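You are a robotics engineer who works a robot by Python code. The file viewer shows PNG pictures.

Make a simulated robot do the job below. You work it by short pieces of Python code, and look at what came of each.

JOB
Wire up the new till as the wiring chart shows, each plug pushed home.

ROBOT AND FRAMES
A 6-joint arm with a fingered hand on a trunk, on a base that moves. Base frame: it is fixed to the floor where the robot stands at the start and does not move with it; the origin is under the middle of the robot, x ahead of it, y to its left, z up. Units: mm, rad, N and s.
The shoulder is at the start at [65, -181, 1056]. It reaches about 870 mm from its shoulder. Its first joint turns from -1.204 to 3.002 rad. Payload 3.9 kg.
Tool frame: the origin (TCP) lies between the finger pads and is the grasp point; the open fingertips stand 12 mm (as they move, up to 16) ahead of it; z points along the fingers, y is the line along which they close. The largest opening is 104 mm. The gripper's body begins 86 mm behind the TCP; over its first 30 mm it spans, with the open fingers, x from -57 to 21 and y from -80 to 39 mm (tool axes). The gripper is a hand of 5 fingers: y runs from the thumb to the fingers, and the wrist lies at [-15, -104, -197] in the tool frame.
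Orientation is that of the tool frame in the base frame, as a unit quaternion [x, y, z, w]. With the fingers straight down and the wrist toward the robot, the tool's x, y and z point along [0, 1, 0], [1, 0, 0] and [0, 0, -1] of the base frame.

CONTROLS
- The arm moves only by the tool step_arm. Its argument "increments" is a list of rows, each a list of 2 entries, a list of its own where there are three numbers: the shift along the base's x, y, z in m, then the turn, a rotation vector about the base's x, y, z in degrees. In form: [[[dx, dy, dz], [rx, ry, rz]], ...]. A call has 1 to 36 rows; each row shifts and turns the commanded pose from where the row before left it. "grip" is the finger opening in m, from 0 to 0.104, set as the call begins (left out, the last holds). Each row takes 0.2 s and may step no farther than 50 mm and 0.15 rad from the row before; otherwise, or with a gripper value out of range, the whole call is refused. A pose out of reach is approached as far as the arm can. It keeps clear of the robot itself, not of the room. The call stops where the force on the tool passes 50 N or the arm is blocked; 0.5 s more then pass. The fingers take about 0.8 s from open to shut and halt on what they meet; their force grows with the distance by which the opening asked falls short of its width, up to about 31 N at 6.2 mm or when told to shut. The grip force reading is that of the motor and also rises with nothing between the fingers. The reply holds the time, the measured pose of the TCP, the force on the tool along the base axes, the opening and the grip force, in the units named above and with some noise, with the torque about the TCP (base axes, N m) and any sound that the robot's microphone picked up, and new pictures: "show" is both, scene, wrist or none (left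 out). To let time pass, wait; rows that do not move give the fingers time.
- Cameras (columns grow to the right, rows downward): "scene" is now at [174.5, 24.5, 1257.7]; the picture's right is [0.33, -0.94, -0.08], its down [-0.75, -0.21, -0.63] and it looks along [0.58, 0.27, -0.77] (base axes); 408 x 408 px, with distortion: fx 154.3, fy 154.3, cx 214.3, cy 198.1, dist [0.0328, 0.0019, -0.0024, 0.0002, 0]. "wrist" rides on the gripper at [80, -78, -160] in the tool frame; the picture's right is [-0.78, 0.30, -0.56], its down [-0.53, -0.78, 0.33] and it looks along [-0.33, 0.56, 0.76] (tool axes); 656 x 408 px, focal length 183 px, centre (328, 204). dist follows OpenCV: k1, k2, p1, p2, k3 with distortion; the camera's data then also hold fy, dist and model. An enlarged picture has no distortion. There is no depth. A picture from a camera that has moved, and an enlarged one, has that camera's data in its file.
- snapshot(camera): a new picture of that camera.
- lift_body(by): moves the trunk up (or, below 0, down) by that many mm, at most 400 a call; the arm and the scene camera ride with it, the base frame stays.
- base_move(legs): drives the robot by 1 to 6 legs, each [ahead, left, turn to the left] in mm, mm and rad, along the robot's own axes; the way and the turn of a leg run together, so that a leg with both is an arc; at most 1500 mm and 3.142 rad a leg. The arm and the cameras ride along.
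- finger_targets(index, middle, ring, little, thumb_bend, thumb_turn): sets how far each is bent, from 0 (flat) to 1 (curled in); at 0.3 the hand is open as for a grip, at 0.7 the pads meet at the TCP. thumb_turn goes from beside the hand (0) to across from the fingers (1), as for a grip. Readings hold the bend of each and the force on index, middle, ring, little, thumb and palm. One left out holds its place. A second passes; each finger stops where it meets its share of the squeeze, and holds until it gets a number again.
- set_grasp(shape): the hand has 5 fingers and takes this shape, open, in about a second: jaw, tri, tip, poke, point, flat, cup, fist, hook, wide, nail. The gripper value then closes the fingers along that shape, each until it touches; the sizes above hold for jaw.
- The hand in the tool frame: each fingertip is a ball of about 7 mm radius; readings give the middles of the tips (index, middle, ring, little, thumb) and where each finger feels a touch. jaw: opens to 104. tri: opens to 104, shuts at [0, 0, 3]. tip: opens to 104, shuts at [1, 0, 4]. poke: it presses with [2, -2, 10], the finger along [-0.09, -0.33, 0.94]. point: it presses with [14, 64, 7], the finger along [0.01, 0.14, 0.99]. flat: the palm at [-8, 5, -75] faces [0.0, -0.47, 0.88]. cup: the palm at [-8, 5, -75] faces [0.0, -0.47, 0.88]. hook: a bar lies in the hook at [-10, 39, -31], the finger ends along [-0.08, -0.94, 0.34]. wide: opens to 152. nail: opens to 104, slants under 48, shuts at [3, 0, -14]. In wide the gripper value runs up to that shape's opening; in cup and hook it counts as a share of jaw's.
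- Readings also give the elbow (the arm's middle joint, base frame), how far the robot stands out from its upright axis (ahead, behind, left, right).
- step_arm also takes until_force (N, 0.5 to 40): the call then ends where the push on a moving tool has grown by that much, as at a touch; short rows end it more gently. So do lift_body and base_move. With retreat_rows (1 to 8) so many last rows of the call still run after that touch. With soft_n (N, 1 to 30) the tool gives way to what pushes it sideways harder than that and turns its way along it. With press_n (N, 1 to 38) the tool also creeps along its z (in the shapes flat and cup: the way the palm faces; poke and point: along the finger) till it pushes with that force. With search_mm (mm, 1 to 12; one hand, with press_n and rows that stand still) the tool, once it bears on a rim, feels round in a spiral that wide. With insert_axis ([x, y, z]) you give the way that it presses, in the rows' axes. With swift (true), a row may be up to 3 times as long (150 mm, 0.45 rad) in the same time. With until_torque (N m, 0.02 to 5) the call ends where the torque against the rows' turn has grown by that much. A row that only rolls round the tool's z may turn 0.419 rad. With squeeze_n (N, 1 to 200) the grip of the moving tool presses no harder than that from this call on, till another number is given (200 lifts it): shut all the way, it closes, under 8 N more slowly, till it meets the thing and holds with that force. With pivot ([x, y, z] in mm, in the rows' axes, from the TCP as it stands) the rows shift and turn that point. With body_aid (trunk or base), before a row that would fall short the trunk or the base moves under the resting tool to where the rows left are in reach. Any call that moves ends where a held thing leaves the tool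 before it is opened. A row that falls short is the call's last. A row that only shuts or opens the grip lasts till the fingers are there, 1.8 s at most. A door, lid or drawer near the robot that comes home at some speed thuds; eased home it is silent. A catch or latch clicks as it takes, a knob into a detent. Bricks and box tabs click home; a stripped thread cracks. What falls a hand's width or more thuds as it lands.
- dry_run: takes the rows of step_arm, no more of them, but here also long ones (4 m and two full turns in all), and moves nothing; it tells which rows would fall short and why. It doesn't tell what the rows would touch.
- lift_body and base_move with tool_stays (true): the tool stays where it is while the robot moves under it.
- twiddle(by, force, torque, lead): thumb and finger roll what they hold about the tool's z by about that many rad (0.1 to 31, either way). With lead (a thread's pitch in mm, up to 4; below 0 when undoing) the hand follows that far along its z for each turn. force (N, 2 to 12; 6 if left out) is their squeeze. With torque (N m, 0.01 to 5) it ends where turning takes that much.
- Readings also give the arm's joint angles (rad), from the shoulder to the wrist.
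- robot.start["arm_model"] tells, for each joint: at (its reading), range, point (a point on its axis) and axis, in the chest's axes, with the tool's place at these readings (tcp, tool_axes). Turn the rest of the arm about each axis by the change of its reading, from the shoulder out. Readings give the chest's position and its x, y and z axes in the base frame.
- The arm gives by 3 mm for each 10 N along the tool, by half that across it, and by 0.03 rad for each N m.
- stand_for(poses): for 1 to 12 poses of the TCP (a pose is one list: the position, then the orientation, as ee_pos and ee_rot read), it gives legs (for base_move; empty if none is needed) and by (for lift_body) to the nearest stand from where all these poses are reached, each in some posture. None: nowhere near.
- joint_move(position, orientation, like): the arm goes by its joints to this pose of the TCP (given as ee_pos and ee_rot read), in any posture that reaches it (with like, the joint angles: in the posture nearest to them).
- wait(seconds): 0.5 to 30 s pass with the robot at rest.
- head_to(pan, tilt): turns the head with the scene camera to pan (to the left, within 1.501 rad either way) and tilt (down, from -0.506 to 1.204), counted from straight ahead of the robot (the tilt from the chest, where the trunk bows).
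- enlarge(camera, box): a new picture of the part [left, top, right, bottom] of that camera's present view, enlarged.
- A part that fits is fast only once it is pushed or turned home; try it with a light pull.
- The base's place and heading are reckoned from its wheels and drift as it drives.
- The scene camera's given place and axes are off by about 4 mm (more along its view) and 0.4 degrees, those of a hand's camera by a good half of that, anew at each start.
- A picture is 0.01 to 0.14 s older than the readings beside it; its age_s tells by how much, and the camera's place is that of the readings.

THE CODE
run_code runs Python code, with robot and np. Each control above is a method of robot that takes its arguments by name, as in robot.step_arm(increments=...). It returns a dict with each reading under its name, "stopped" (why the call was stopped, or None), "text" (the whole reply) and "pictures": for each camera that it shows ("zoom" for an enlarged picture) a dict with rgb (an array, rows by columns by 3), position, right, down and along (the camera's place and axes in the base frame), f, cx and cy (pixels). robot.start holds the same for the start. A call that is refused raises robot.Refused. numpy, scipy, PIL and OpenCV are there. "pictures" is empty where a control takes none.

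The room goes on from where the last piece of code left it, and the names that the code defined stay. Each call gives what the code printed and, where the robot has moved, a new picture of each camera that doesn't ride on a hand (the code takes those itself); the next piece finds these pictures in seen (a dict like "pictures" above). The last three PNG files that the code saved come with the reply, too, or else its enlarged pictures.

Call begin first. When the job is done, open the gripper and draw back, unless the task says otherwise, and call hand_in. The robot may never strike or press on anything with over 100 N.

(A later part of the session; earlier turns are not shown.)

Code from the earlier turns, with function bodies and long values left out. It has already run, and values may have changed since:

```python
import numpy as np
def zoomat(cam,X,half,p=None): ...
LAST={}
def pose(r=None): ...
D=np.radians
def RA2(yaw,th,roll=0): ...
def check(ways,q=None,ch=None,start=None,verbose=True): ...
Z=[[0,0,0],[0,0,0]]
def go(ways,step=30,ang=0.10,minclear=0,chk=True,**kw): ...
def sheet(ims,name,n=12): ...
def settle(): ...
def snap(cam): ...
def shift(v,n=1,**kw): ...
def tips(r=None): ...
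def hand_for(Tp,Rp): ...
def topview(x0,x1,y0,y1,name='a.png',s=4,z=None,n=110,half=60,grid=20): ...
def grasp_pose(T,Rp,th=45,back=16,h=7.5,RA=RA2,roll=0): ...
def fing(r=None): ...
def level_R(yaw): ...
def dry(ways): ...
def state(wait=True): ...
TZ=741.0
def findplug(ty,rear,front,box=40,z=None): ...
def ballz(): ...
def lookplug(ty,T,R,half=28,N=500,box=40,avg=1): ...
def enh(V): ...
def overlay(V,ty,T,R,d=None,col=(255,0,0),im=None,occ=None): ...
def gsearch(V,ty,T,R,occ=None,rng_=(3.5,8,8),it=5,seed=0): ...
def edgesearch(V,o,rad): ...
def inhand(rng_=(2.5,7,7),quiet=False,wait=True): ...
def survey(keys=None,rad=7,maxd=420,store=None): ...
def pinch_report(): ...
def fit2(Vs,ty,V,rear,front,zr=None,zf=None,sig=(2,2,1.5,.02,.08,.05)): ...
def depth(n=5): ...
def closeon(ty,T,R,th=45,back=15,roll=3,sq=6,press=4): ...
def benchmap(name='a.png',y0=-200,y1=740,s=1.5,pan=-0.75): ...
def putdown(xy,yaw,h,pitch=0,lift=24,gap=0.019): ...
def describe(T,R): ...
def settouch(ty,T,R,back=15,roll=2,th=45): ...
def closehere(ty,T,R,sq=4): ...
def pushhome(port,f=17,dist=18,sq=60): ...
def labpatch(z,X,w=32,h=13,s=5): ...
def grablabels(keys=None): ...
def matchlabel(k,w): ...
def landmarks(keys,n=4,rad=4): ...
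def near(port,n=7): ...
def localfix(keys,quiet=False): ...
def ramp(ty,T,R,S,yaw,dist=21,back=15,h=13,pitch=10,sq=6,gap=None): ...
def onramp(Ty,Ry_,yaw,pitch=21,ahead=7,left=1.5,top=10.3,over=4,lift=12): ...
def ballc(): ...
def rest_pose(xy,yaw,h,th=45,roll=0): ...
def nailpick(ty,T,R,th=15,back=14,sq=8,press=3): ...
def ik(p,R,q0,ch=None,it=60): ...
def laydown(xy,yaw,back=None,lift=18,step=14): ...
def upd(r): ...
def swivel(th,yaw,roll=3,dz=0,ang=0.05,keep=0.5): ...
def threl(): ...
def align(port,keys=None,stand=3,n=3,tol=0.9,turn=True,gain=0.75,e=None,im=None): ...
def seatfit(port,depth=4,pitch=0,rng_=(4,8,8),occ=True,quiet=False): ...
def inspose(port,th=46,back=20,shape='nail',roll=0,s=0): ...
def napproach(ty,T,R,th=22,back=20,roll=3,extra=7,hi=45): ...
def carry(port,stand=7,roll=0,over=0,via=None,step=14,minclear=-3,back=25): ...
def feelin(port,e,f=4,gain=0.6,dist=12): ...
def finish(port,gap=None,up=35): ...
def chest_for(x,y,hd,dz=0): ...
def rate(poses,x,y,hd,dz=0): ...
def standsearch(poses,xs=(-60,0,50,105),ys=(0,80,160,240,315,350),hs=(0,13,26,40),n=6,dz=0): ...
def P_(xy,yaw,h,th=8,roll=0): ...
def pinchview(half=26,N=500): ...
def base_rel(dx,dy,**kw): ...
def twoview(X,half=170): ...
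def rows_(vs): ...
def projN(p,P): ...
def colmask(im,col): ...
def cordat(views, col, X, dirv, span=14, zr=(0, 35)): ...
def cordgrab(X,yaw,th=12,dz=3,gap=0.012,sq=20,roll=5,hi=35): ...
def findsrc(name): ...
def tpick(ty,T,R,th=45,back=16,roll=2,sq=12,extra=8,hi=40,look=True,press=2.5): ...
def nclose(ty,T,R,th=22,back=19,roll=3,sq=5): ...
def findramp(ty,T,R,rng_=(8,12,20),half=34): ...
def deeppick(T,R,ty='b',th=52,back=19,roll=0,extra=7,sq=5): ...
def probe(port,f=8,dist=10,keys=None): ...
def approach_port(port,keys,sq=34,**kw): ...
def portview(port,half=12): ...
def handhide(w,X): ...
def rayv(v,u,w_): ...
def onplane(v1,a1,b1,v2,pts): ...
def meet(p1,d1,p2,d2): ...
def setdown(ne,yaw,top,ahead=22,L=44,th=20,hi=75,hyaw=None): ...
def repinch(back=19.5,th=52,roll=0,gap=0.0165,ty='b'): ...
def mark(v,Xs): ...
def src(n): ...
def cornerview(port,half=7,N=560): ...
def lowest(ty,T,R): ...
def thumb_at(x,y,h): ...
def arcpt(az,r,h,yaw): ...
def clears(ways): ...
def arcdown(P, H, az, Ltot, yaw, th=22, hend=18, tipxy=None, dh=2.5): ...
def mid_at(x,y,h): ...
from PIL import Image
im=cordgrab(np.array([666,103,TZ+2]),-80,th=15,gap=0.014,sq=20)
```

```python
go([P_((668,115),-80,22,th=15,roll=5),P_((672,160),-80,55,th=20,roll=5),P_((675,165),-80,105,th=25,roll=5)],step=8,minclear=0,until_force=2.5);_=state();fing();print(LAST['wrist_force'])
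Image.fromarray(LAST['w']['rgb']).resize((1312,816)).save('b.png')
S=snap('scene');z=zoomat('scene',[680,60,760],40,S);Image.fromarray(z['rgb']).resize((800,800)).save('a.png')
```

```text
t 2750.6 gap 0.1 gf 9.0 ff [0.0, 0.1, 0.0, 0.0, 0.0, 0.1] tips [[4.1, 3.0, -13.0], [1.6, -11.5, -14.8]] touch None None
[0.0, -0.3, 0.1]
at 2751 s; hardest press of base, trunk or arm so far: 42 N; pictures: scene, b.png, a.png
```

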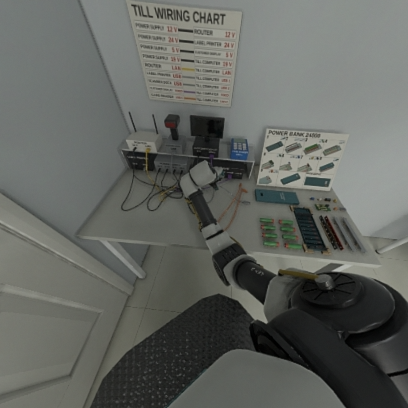

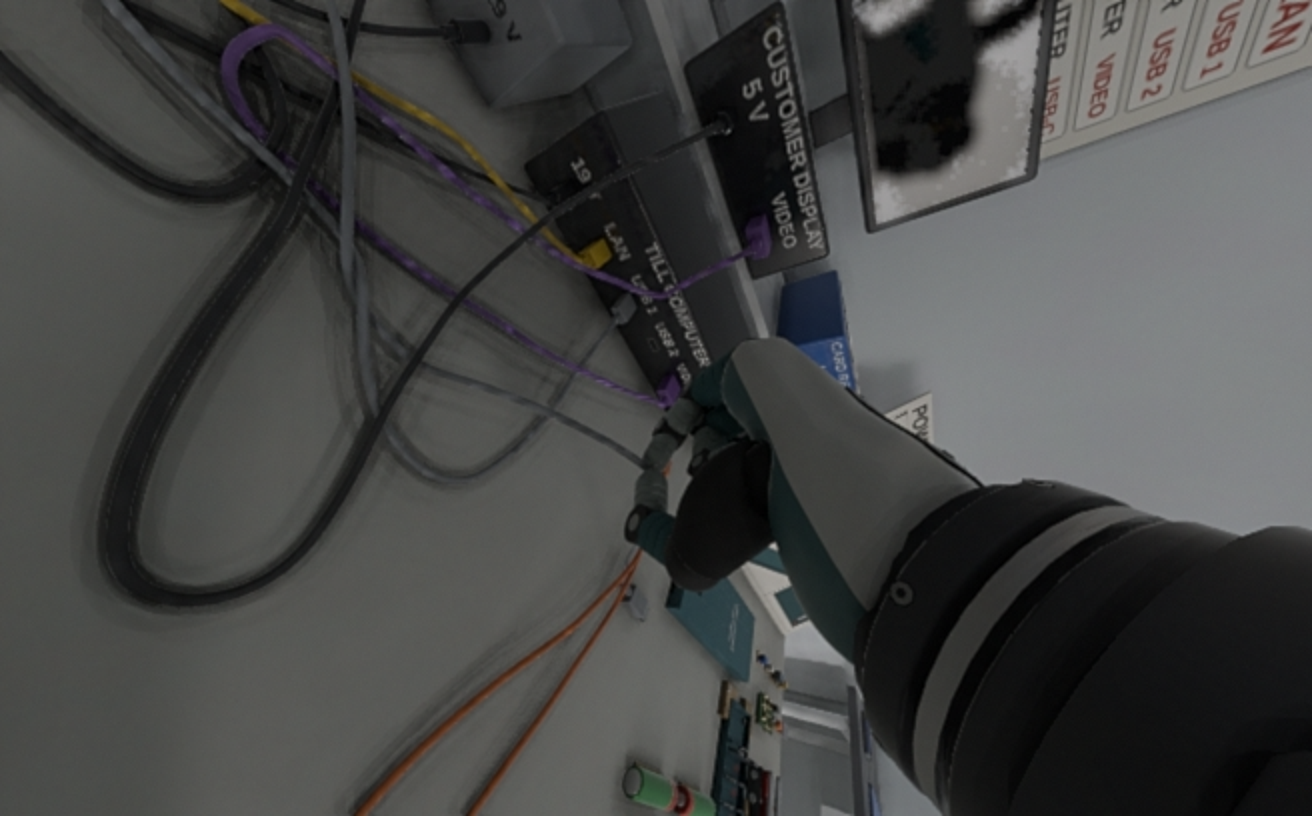

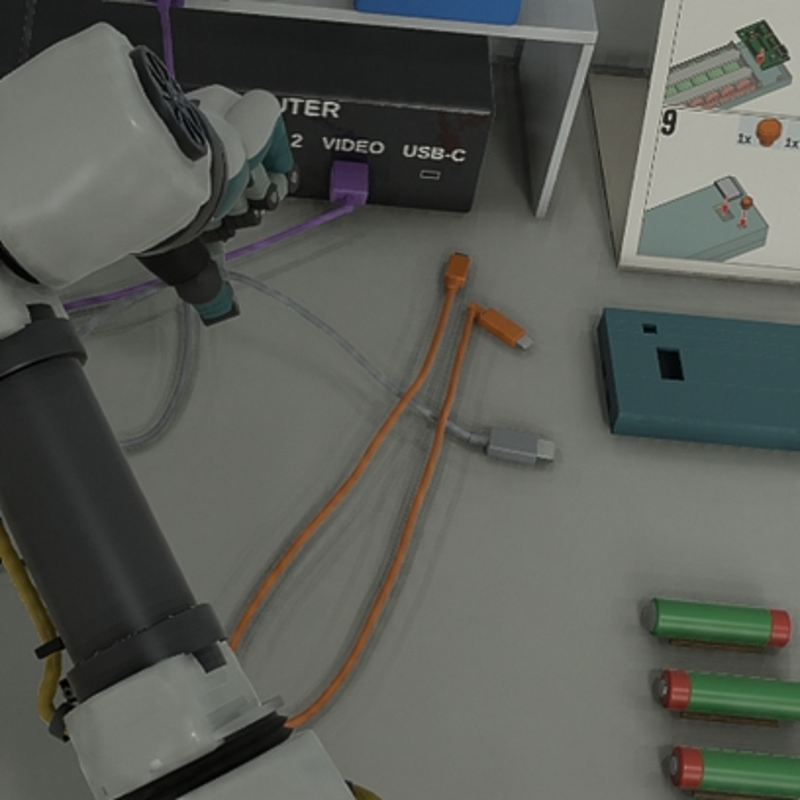

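```python
def sv(X=(700,70,760),box=40,name=None):
    S=snap('scene');z=zoomat('scene',list(X),box,S);im=np.array(Image.fromarray(z['rgb']).resize((640,640)))
    if name:Image.fromarray(im).save(name)
    return im
ims=[]
go([P_((672,215),-80,115,th=25,roll=5)],step=8,minclear=0,until_force=2.5);_=state();fing();print(LAST['wrist_force']);ims.append(sv())
go([P_((668,255),-80,135,th=25,roll=5)],step=8,minclear=0,until_force=2.5);_=state();fing();print(LAST['wrist_force']);ims.append(sv())
Image.fromarray(np.hstack(ims)).save('a.png')
Image.fromarray(LAST['w']['rgb']).resize((1312,816)).save('b.png')
```

```text
t 2753.7 gap 0.1 gf 8.9 ff [0.0, 0.0, 0.0, 0.0, 0.1, 0.0] tips [[4.1, 3.0, -13.0], [1.6, -11.5, -14.8]] touch None None
[1.2, -0.4, -0.3]
t 2756.7 gap 0.1 gf 9.6 ff [0.1, 0.1, 0.0, 0.0, 0.0, 0.0] tips [[4.1, 3.0, -13.0], [1.6, -11.5, -14.8]] touch None None
[0.5, -0.5, 0.1]
at 2757 s; hardest press of base, trunk or arm so far: 42 N; pictures: scene, a.png, b.png
```

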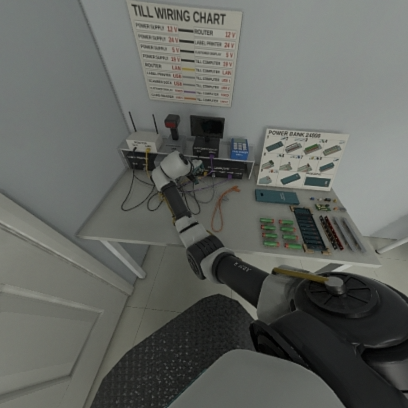

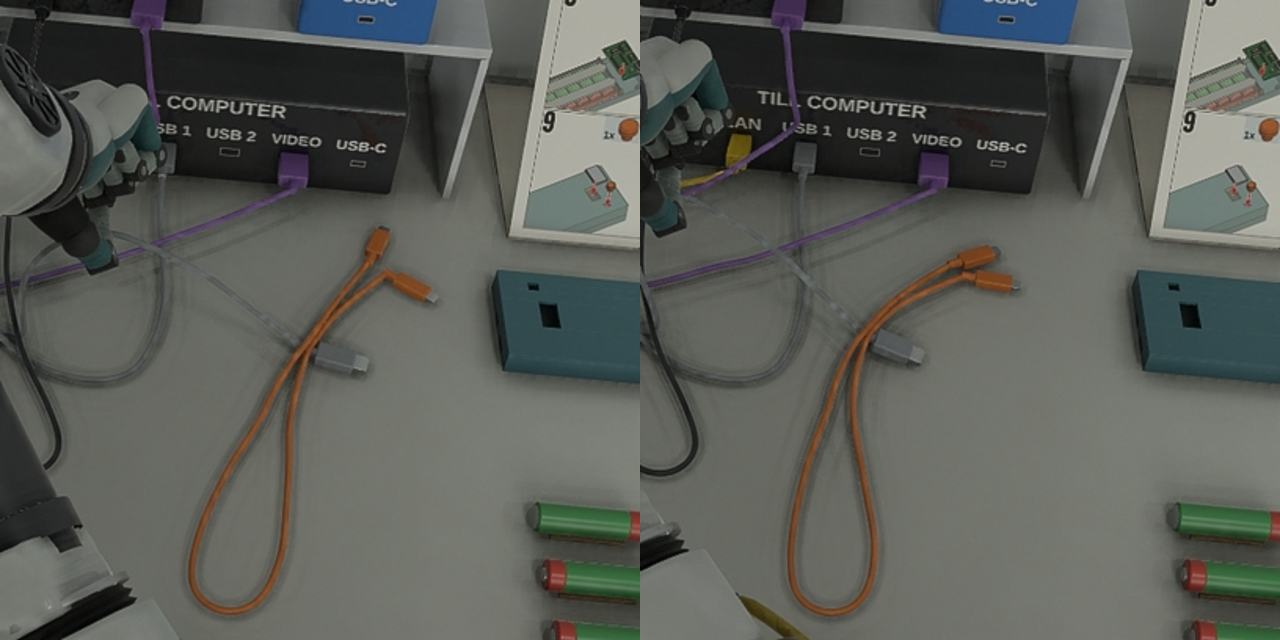

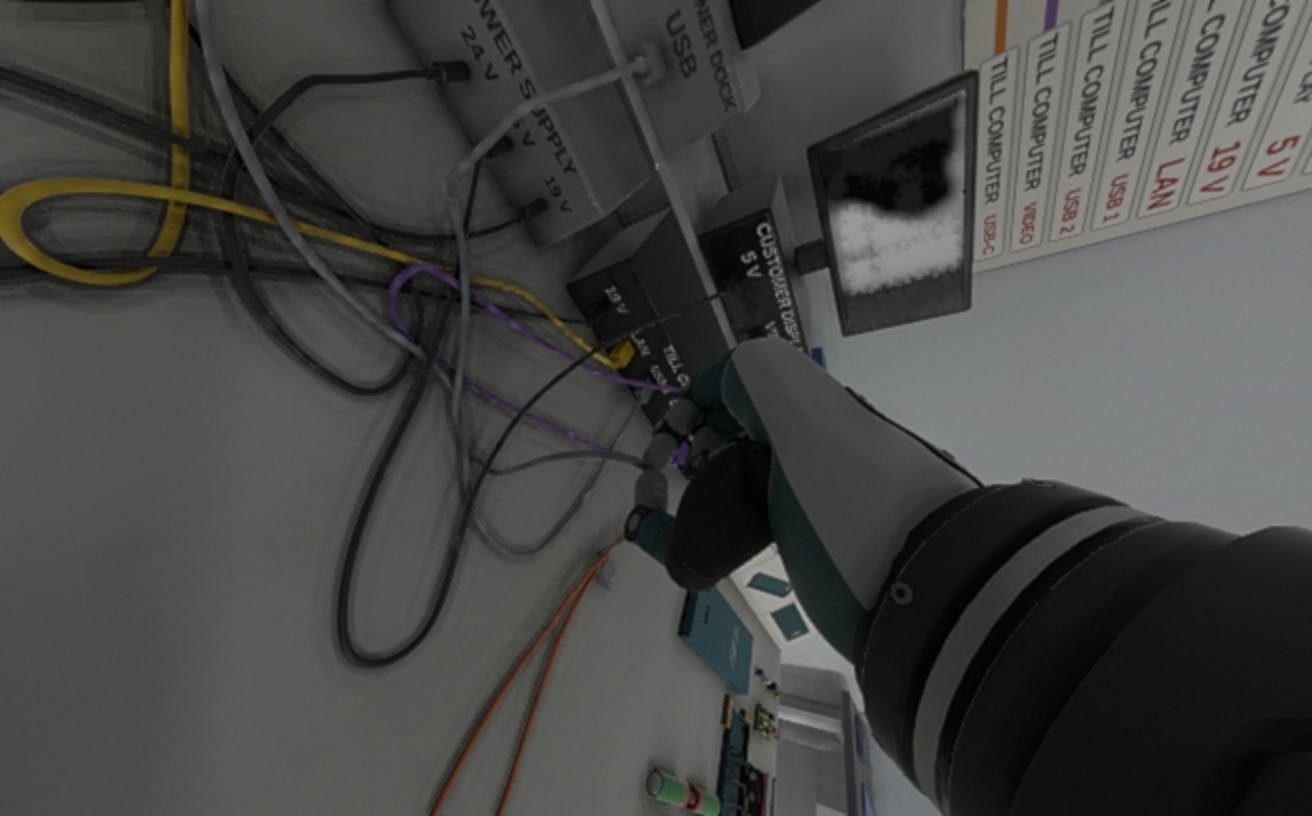

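```python
ims=[]
go([P_((675,205),-80,185,th=25,roll=5)],step=8,minclear=0,until_force=2.5);_=state();fing();print(LAST['wrist_force']);ims.append(sv())
go([P_((678,175),-80,220,th=25,roll=5)],step=6,minclear=0,until_force=2.5);_=state();fing();print(LAST['wrist_force']);ims.append(sv())
Image.fromarray(np.hstack(ims)).save('a.png')
Image.fromarray(LAST['w']['rgb']).resize((1312,816)).save('b.png')
```

```text
t 2760.4 gap 0.1 gf 8.8 ff [0.1, 0.0, 0.0, 0.1, 0.0, 0.0] tips [[4.1, 3.0, -13.0], [1.6, -11.5, -14.8]] touch None None
[-1.1, 1.0, 0.0]
t 2763.3 gap 0.1 gf 9.3 ff [0.1, 0.0, 0.0, 0.0, 0.0, 0.0] tips [[4.1, 3.0, -13.0], [1.6, -11.5, -14.8]] touch None None
[1.1, -1.7, -0.4]
at 2763 s; hardest press of base, trunk or arm so far: 42 N; pictures: scene, a.png, b.png
```

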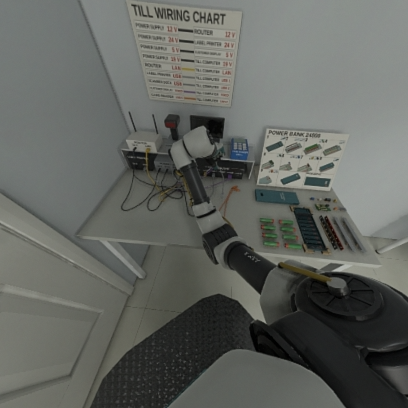

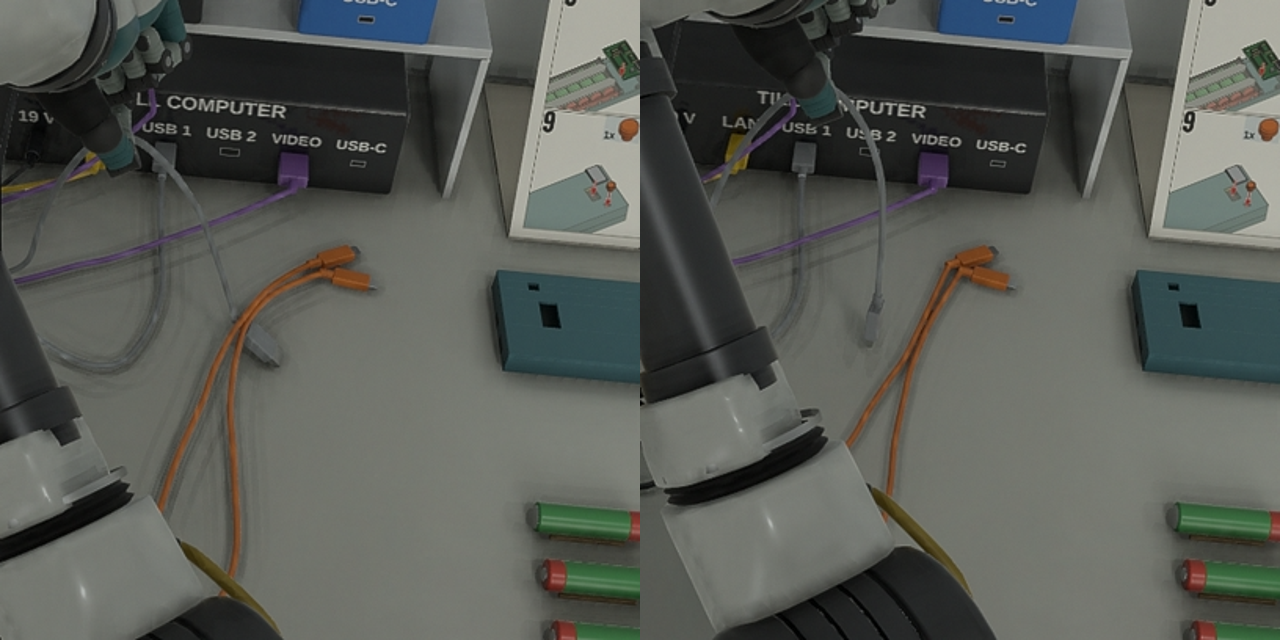

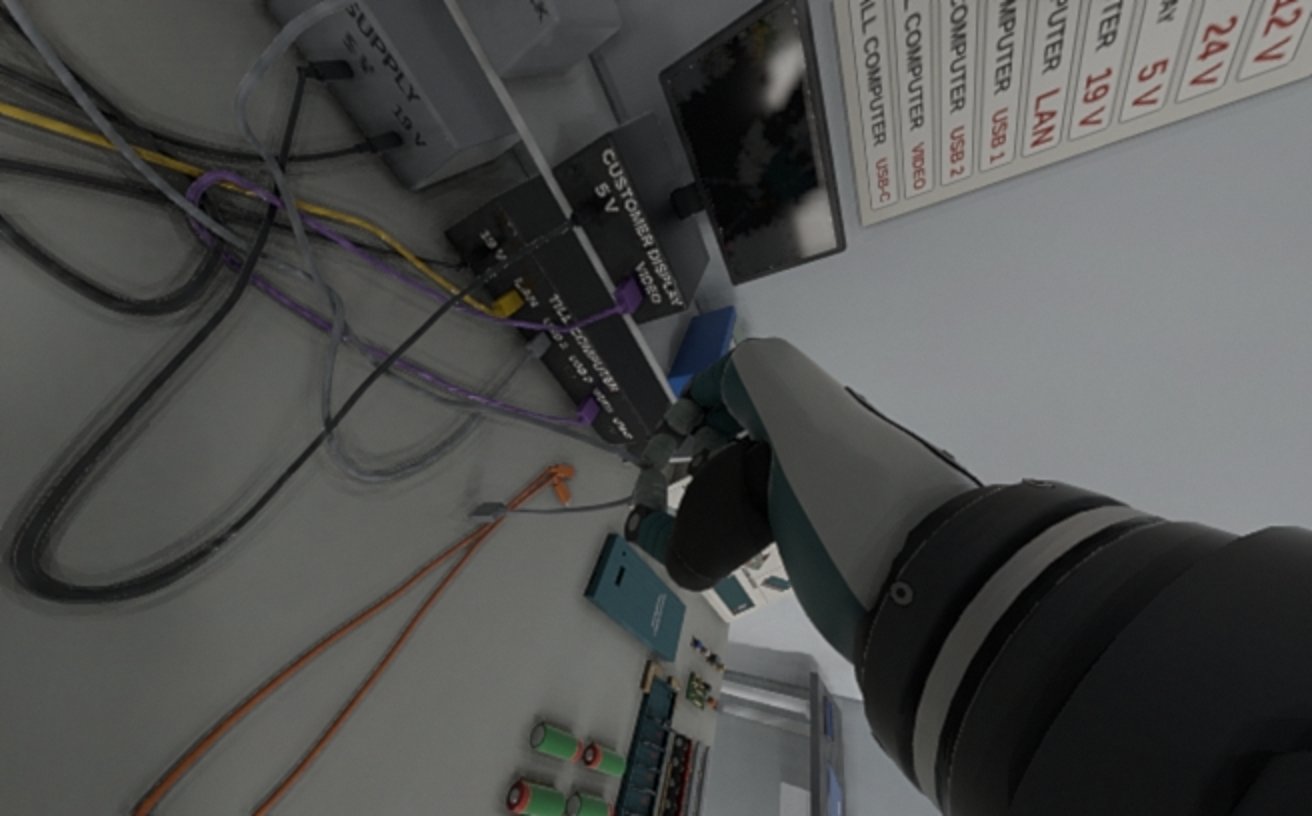

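```python
src('meet');src('rayv');src('twoview')
w=LAST['w'];S=snap('scene')
p,Rm=pose();H=p+Rm@tips().mean(0);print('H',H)
zs=zoomat('scene',[675,130,765],14,S);zw=zoomat('wrist',[675,130,765],50,w)
sheet([zs['rgb'],zw['rgb']],'a.png');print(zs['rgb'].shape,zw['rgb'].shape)
```

```text
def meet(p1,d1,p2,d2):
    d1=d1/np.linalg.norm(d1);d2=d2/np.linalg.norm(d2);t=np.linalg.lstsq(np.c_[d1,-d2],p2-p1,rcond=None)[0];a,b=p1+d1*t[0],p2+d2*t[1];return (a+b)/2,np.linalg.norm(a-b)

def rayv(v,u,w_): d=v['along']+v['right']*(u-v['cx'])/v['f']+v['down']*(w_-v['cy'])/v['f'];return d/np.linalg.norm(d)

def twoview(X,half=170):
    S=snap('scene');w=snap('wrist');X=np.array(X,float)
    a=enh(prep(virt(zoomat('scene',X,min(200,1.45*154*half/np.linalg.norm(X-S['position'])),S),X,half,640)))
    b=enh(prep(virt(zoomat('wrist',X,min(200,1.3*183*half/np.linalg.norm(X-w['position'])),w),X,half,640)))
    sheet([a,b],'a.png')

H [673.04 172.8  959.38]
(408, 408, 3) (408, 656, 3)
at 2763 s; hardest press of base, trunk or arm so far: 42 N; pictures: a.png
```

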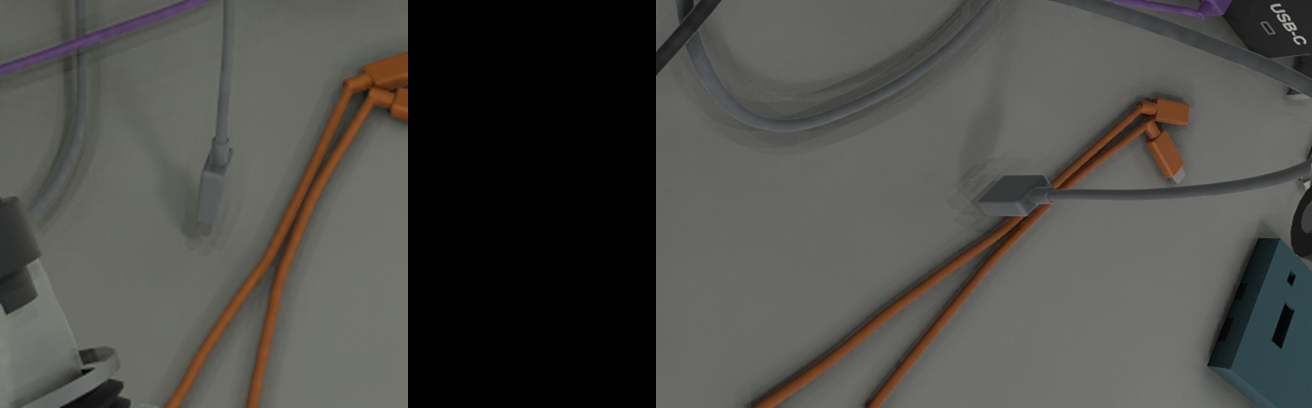

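```python
P,d=meet(zs['position'],rayv(zs,203,238),zw['position'],rayv(zw,320,205));print(P,d)
Nk,d=meet(zs['position'],rayv(zs,221,142),zw['position'],rayv(zw,393,195));print(Nk,d)
for yaw in (-20,-35,-50):
  for th in (15,25):
    Hh=H+[0,0,15]
    ways=[P_((700,165),yaw,235,th=th,roll=5)]
    for e in (75,60,45,30,15,6):
        L=222;ways.append(P_(np.array([722,125])+L*np.cos(D(e))*np.array([np.cos(D(165)),np.sin(D(165))]),yaw,L*np.sin(D(e))+2,th=th,roll=5))
    out=[]
    for k in range(1,len(ways)+1):
        c=check(ways[:k],verbose=False);out.append(None if c is None else round(float(c[1]),2))
    print(yaw,th,out,dry(ways).split('\n')[0][:100])
```

```text
[675.83 127.1  749.39] 6.309755571984091
[681.64 126.21 792.71] 3.244163528346253
-20 15 [0.31, 0.31, 0.31, 0.29, 0.25, 0.25, 0.25] every row is in reach
-20 25 [0.33, 0.33, 0.33, 0.25, 0.23, 0.23, 0.23] every row is in reach
-35 15 [0.31, 0.31, 0.31, 0.28, 0.26, 0.26, 0.26] every row is in reach
-35 25 [0.33, 0.33, 0.33, 0.28, 0.28, 0.28, 0.28] would fall short: row 7, 8 (row 7: the arm would meet the robot's body; short by 14.0 mm and 0.0 rad
-50 15 [0.31, 0.31, 0.27, 0.27, 0.27, 0.27, 0.27] would fall short: row 7, 8 (row 7: the arm would meet the robot's body; short by 49.0 mm and 0.0 rad
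-50 25 [0.33, 0.33, 0.31, 0.31, 0.27, 0.19, 0.19] would fall short: row 6, 7, 8 (row 6: the arm would meet the robot's body; short by 26.0 mm and 0.0
at 2763 s; hardest press of base, trunk or arm so far: 42 N; pictures: scene
```

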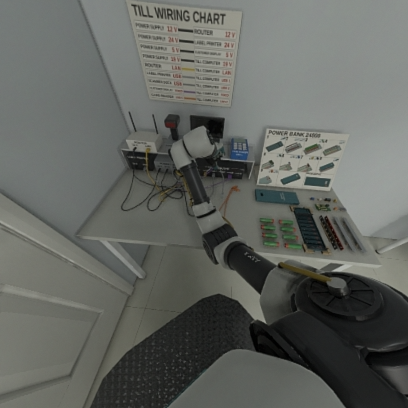

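```python
go([P_((678,172),-80,230,th=22,roll=5),P_((684,143),-20,230,th=15,roll=5)],step=6,ang=0.05,minclear=3,until_force=3);upd(robot.wait(seconds=2));_=state();fing()
w=LAST['w'];S=snap('scene');p,Rm=pose();H=p+Rm@tips().mean(0);print('H',H)
zs=zoomat('scene',[720,125,770],14,S);zw=zoomat('wrist',[720,125,770],50,w)
sheet([zs['rgb'],zw['rgb']],'a.png')
```

```text
t 2771.1 gap 0.1 gf 9.3 ff [0.0, 0.0, 0.0, 0.0, 0.1, 0.0] tips [[4.1, 3.0, -13.0], [1.6, -11.5, -14.8]] touch None None
H [680.94 140.09 973.02]
at 2771 s; hardest press of base, trunk or arm so far: 42 N; pictures: scene, a.png
```

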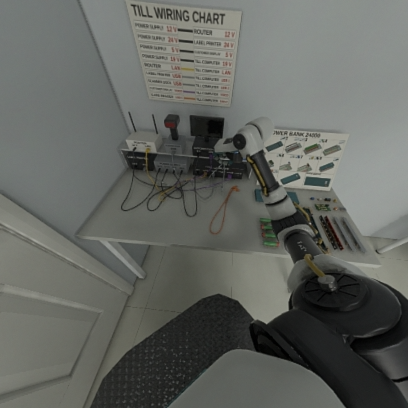

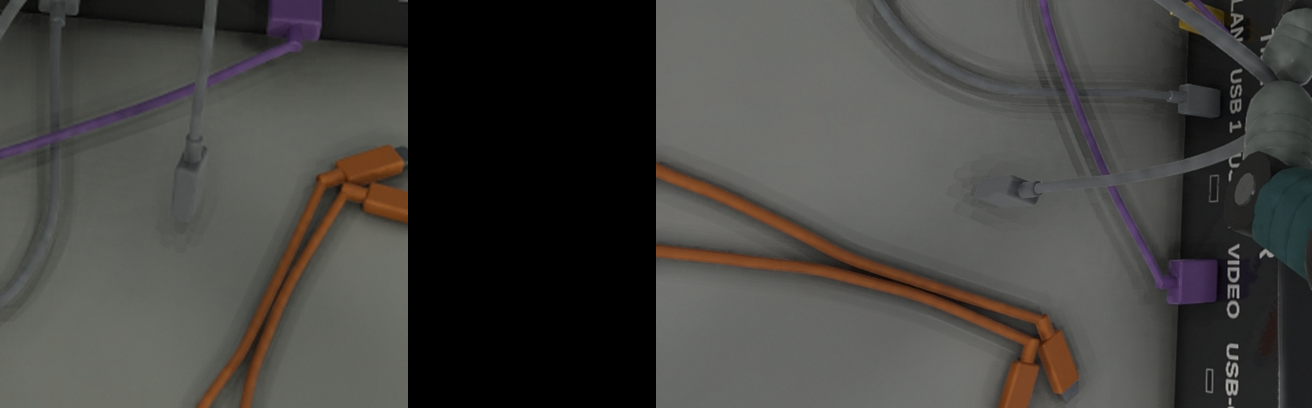

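```python
P,d=meet(zs['position'],rayv(zs,181,230),zw['position'],rayv(zw,317,190));print(P,d)
Nk,d=meet(zs['position'],rayv(zs,195,137),zw['position'],rayv(zw,385,188));print(Nk,d)
off=H-P;print(off)
t=np.array([718,124.]);hx=t+off[:2]+[3,3];h0=off[2]
ways=[P_(hx,-20,h0+10,th=15,roll=5),P_(hx,-20,h0-2,th=15,roll=5),P_(hx+[4,30],-20,h0-6,th=15,roll=5),P_(hx+[6,65],-20,h0-22,th=15,roll=5),P_(hx+[4,105],-20,h0-55,th=15,roll=5)]
go(ways,step=5,ang=0.05,minclear=3,until_force=3);_=state();fing()
w=LAST['w'];S=snap('scene');p,Rm=pose();H=p+Rm@tips().mean(0);print('H',H)
zs=zoomat('scene',[720,135,750],14,S);zw=zoomat('wrist',[720,135,750],40,w)
sheet([zs['rgb'],zw['rgb']],'a.png')
```

```text
[724.18 132.29 750.44] 0.005560174471540256
[733.79 131.58 790.36] 0.37515862213011303
[-43.24   7.8  222.58]
t 2778.4 gap 0.1 gf 9.3 ff [0.0, 0.0, 0.1, 0.0, 0.0, 0.1] tips [[4.1, 3.0, -13.0], [1.6, -11.5, -14.8]] touch None None
H [680.5  236.93 905.95]
at 2778 s; hardest press of base, trunk or arm so far: 42 N; pictures: scene, a.png
```

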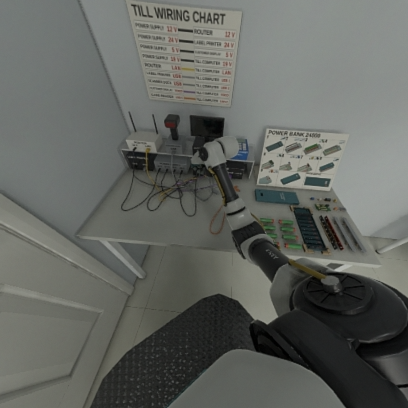

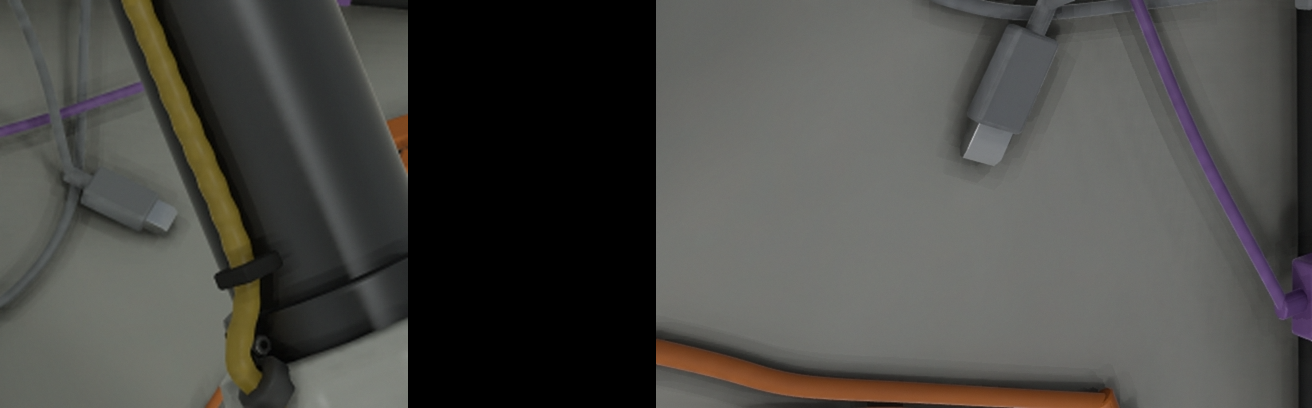

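```python
f=np.array([np.cos(D(-20)),np.sin(D(-20))])*35
ways=[P_(np.array(a[:2])-f,-20,a[2]+22,th=15,roll=5) for a in [(665,165,128),(630,125,108),(585,120,80)]]
print(dry(ways).split('\n')[0])
go(ways,step=6,ang=0.05,minclear=3,until_force=3);_=state();fing()
w=LAST['w'];S=snap('scene');p,Rm=pose();H=p+Rm@tips().mean(0);print('H',H)
zw=zoomat('wrist',[700,145,750],60,w)
sheet([sv((660,130,750),36),zw['rgb']],'a.png')
```

```text
every row is in reach
t 2787.8 gap 0.1 gf 9.1 ff [0.1, 0.1, 0.1, 0.1, 0.0, 0.1] tips [[4.1, 3.0, -13.0], [1.6, -11.5, -14.8]] touch None None
H [550.03 126.07 842.97]
at 2788 s; hardest press of base, trunk or arm so far: 42 N; pictures: scene, a.png
```

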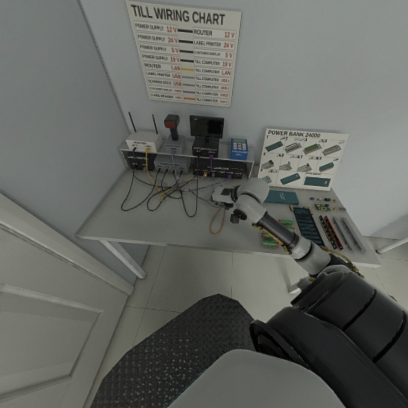

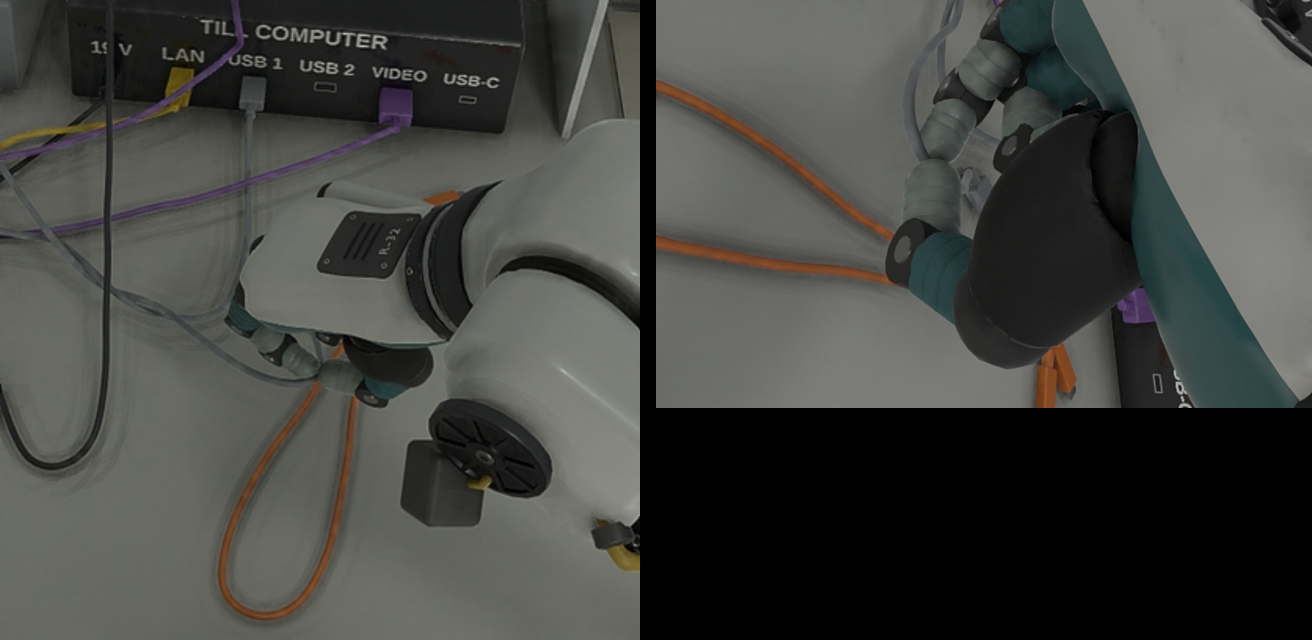

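```python
ways=[P_((530,150),-20,60,th=15,roll=5),P_((518,165),-20,18,th=15,roll=5)]
print(dry(ways).split('\n')[0])
go(ways,step=6,ang=0.05,minclear=3,until_force=2.5);_=state();fing();print(LAST['wrist_force'])
upd(robot.step_arm(increments=[Z]*3,grip=0.02));shift([0,0,40],4)
go([P_((600,130),-20,110,th=25,roll=5),P_((720,100),-30,110,th=25,roll=5)],step=25,minclear=3);settle();_=state()
ps=topview(560,860,-60,240,'a.png',s=3)
Image.fromarray(LAST['w']['rgb']).resize((1312,816)).save('b.png')
```

```text
every row is in reach
t 2792.5 gap 0.1 gf 9.4 ff [0.0, 0.0, 0.0, 0.0, 0.0, 0.0] tips [[4.1, 3.0, -13.0], [1.6, -11.5, -14.8]] touch None None
[-0.2, -0.5, -0.1]
at 2799 s; hardest press of base, trunk or arm so far: 42 N; pictures: scene, a.png, b.png
```

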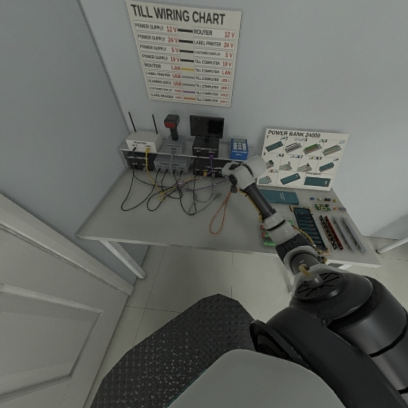

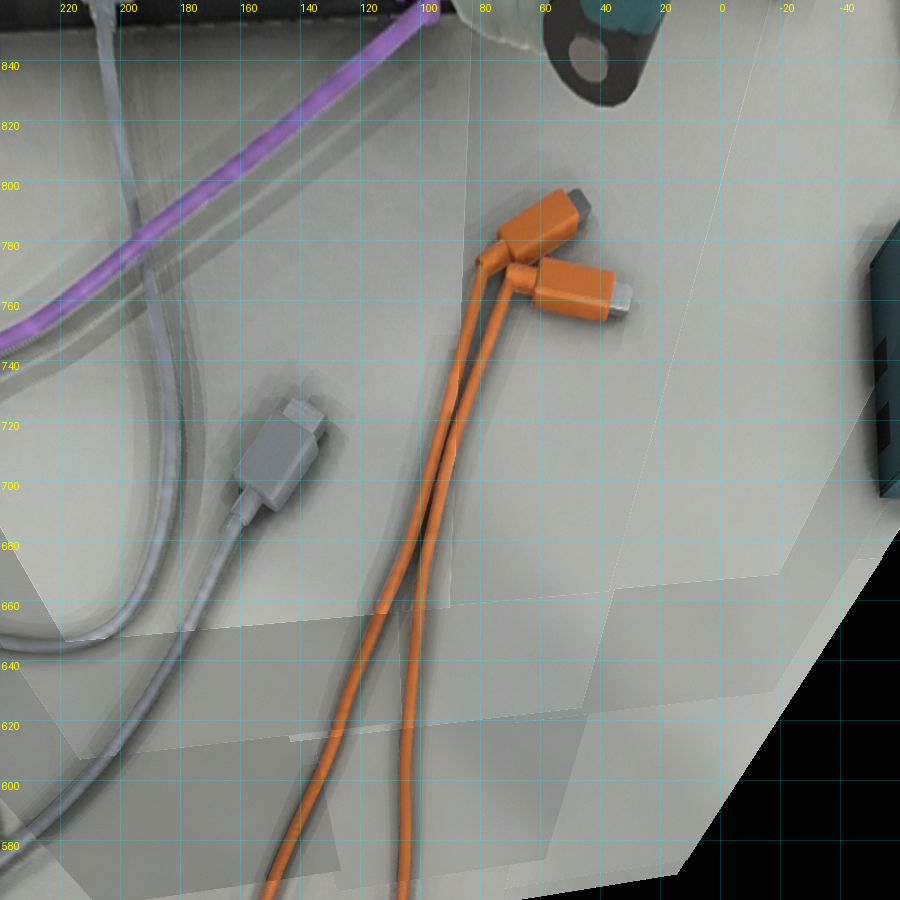

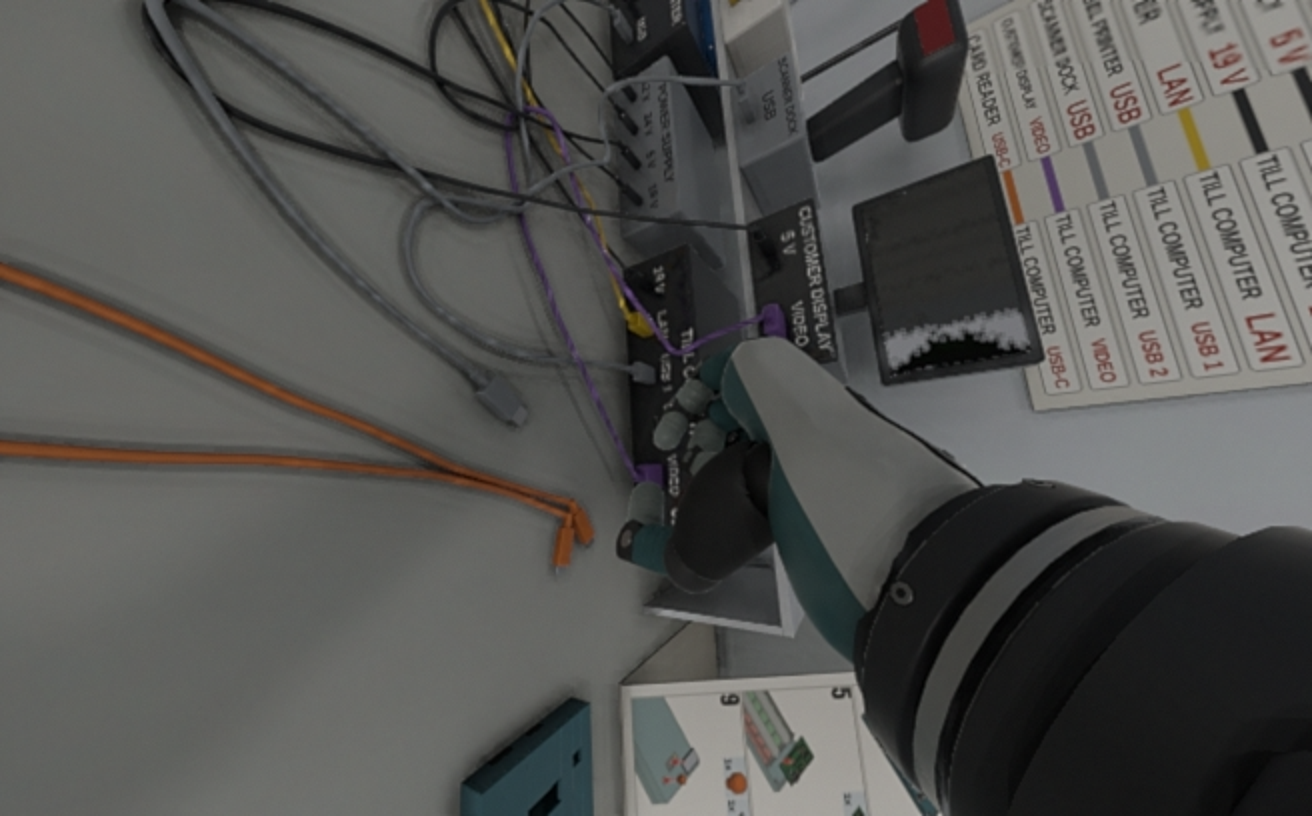

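```python
Tb,Rb,imb=findplug('c',(766,61),(762,36))
Ta,Ra,ima=findplug('c',(778,72),(790,52))
Tu,Ru,imu=findplug('u',(697,155),(718,141))
sheet([ima,imb,imu],'a.png')
for th in (15,22,30):
    pg,Rg=grasp_pose(Tb,Rb,th,11,7.5,RA2,3);ways=[(pg+[-8,0,45],Rg),(pg,Rg)];print(th,dry(ways).split('\n')[0][:80]);c=check(ways)
    if c: print(clears(ways))
```

```text
plug [763.36  35.81 744.54] yaw -102.4 [-0.23  2.51  0.1  -0.    0.   -0.06]
plug [792.83  49.87 744.51] yaw -56.8 [ 2.06  0.54  0.06 -0.    0.    0.04]
plug [717.84 141.12 745.42] yaw -34.3 [-0.38  0.22  0.23  0.   -0.01 -0.01]
15 every row is in reach
check: clear (2.9, 'hand8', 'table') margin 0.64 q6 1.17 q [ 0.67  0.35  0.    1.   -0.36 -1.22  0.73]
{'table': (2.9, 'hand8'), 'lower': (40.8, 'hand10'), 'bank': (50.0, 'hand11')}
22 every row is in reach
check: clear (2.8, 'hand8', 'table') margin 0.63 q6 1.17 q [ 0.73  0.31  0.    0.88 -0.49 -1.24  0.71]
{'table': (2.8, 'hand8'), 'lower': (40.0, 'hand10'), 'bank': (55.9, 'hand11')}
30 every row is in reach
check: clear (2.5, 'hand8', 'table') margin 0.62 q6 1.18 q [ 0.8   0.27  0.    0.72 -0.64 -1.24  0.72]
{'table': (2.5, 'hand8'), 'lower': (39.1, 'hand10')}
at 2799 s; hardest press of base, trunk or arm so far: 42 N; pictures: scene, a.png
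```

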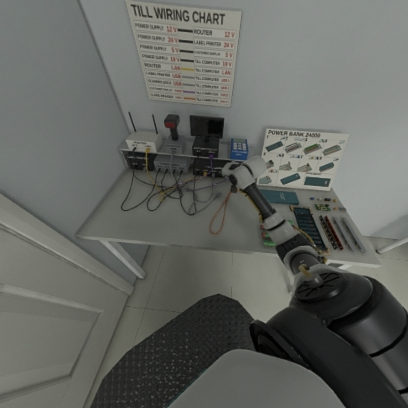

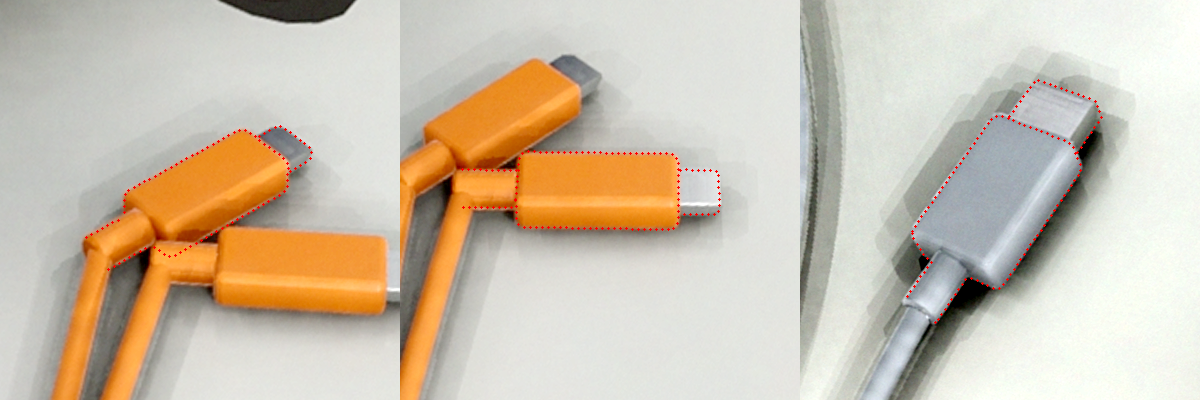

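```python
Tb,Rb,im0=napproach('c',Tb,Rb,th=18,back=9,roll=4,extra=6)
print(tips())
im=nclose('c',Tb,Rb,th=18,back=9,roll=4,sq=6)
sheet([im0,im,pinchview(35)],'a.png');print(ballz(),threl())
```

```text
check: clear (0.1, 'hand8', 'table') margin 0.64 q6 1.16 q [ 0.68  0.33  0.    0.96 -0.43 -1.22  0.73]
refit [ 2.16  0.99  0.04 -0.   -0.    0.07]
plug [765.33  33.22 744.62] ypr [-98.08   0.04  -0.24] axis height front/mid/rear [3.6, 3.6, 3.6]
[[  2.7  16.4 -12.1]
 [  3.  -16.8 -15. ]]
before descent [-5.04 -0.48  8.56]
  >> 2808.7 stopped in row 9: the force on the tool changed by as much as was asked; the commanded pos {}
at touch [-11.71  -0.22   2.37]
t 2810.9 gap 7.5 gf 5.7 ff [6.6, 0.0, 0.0, 0.1, 5.4, 0.0] tips [[2.9, 10.6, -13.9], [2.4, -13.5, -15.1]] touch [2.8, 4.5, -9.5] [1.5, -6.8, -11.5]
ball z [7.3, 7.0] [-11.21  -1.53   3.55]
in hand: score 0.82 pinch [-11.03  -0.01   4.04] ypr [-96.93   0.85  -1.46] moved [ 0.1  0.8 -0.2  1.1 -2.2]
[7.4, 7.0] 19.144729405794553
at 2811 s; hardest press of base, trunk or arm so far: 42 N; pictures: scene, a.png
```

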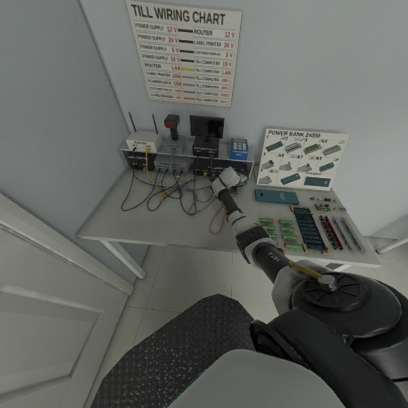

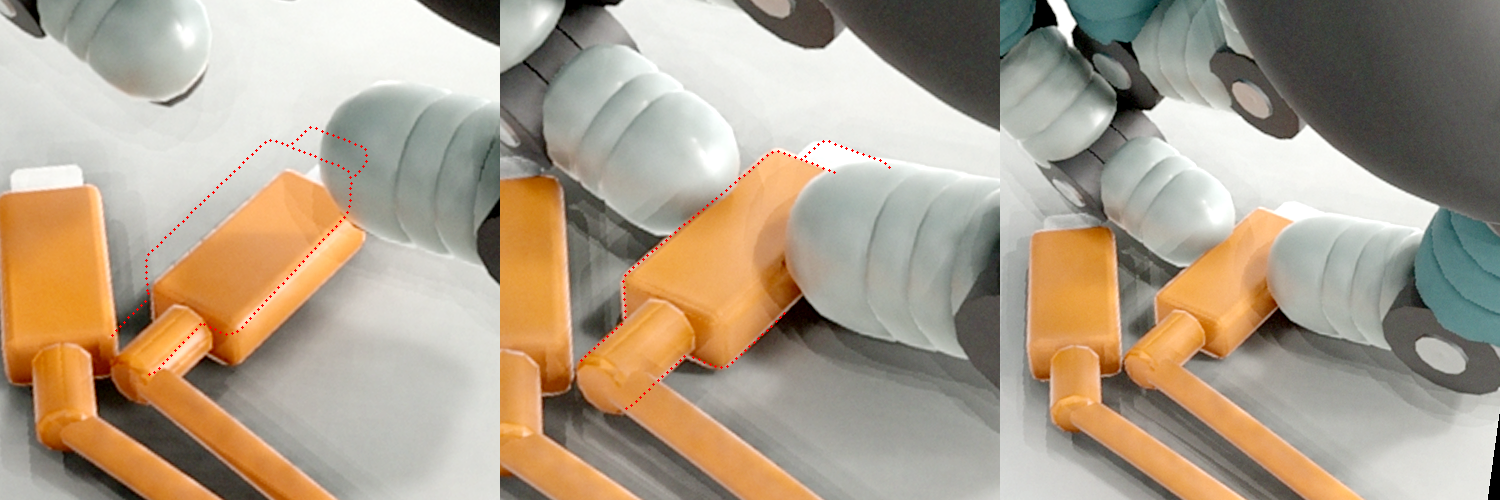

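```python
shift([-4,-6,4],4);fing()
Rp=level_R(-45);Tp=np.array([748,8,TZ+3.5]);pn,Rn=hand_for(Tp,Rp)
ways=[(pn+[0,0,6],Rn)];print(dry(ways).split('\n')[0],clears(ways))
go(ways,step=6,ang=0.08,minclear=-3,until_force=3);_=state();fing()
im,V=inhand(rng_=(3,8,8))
shift([0,0,-8],8,until_force=1.5);upd(robot.step_arm(increments=[Z]*2,grip=0.02));shift([0,0,18],3,hold=1);_=state()
sheet([im,pinchview(60)],'a.png')
```

```text
t 2812.5 gap 7.5 gf 3.0 ff [2.5, 0.0, 0.0, 0.1, 2.4, 0.1] tips [[3.3, 10.5, -13.0], [2.4, -13.5, -15.1]] touch [2.7, 4.8, -11.2] [2.7, -7.4, -13.0]
every row is in reach {'table': (7.1, 'hand8'), 'bank': (23.0, 'hand8')}
t 2815.9 gap 7.7 gf 3.1 ff [2.4, 0.0, 0.1, 0.0, 2.3, 0.0] tips [[3.3, 10.5, -13.0], [2.4, -13.5, -15.1]] touch [2.4, 4.3, -10.9] [3.3, -6.9, -13.5]
in hand: score 0.87 pinch [-10.16   0.01   3.7 ] ypr [-46.3   -3.89  -3.56] moved [ 0.   0.9 -2.6 -0.2 -2.1]
  >> 2818.5 stopped in row 8: the force on the tool changed by as much as was asked; the commanded pos {}
at 2821 s; hardest press of base, trunk or arm so far: 42 N; pictures: scene, a.png
```

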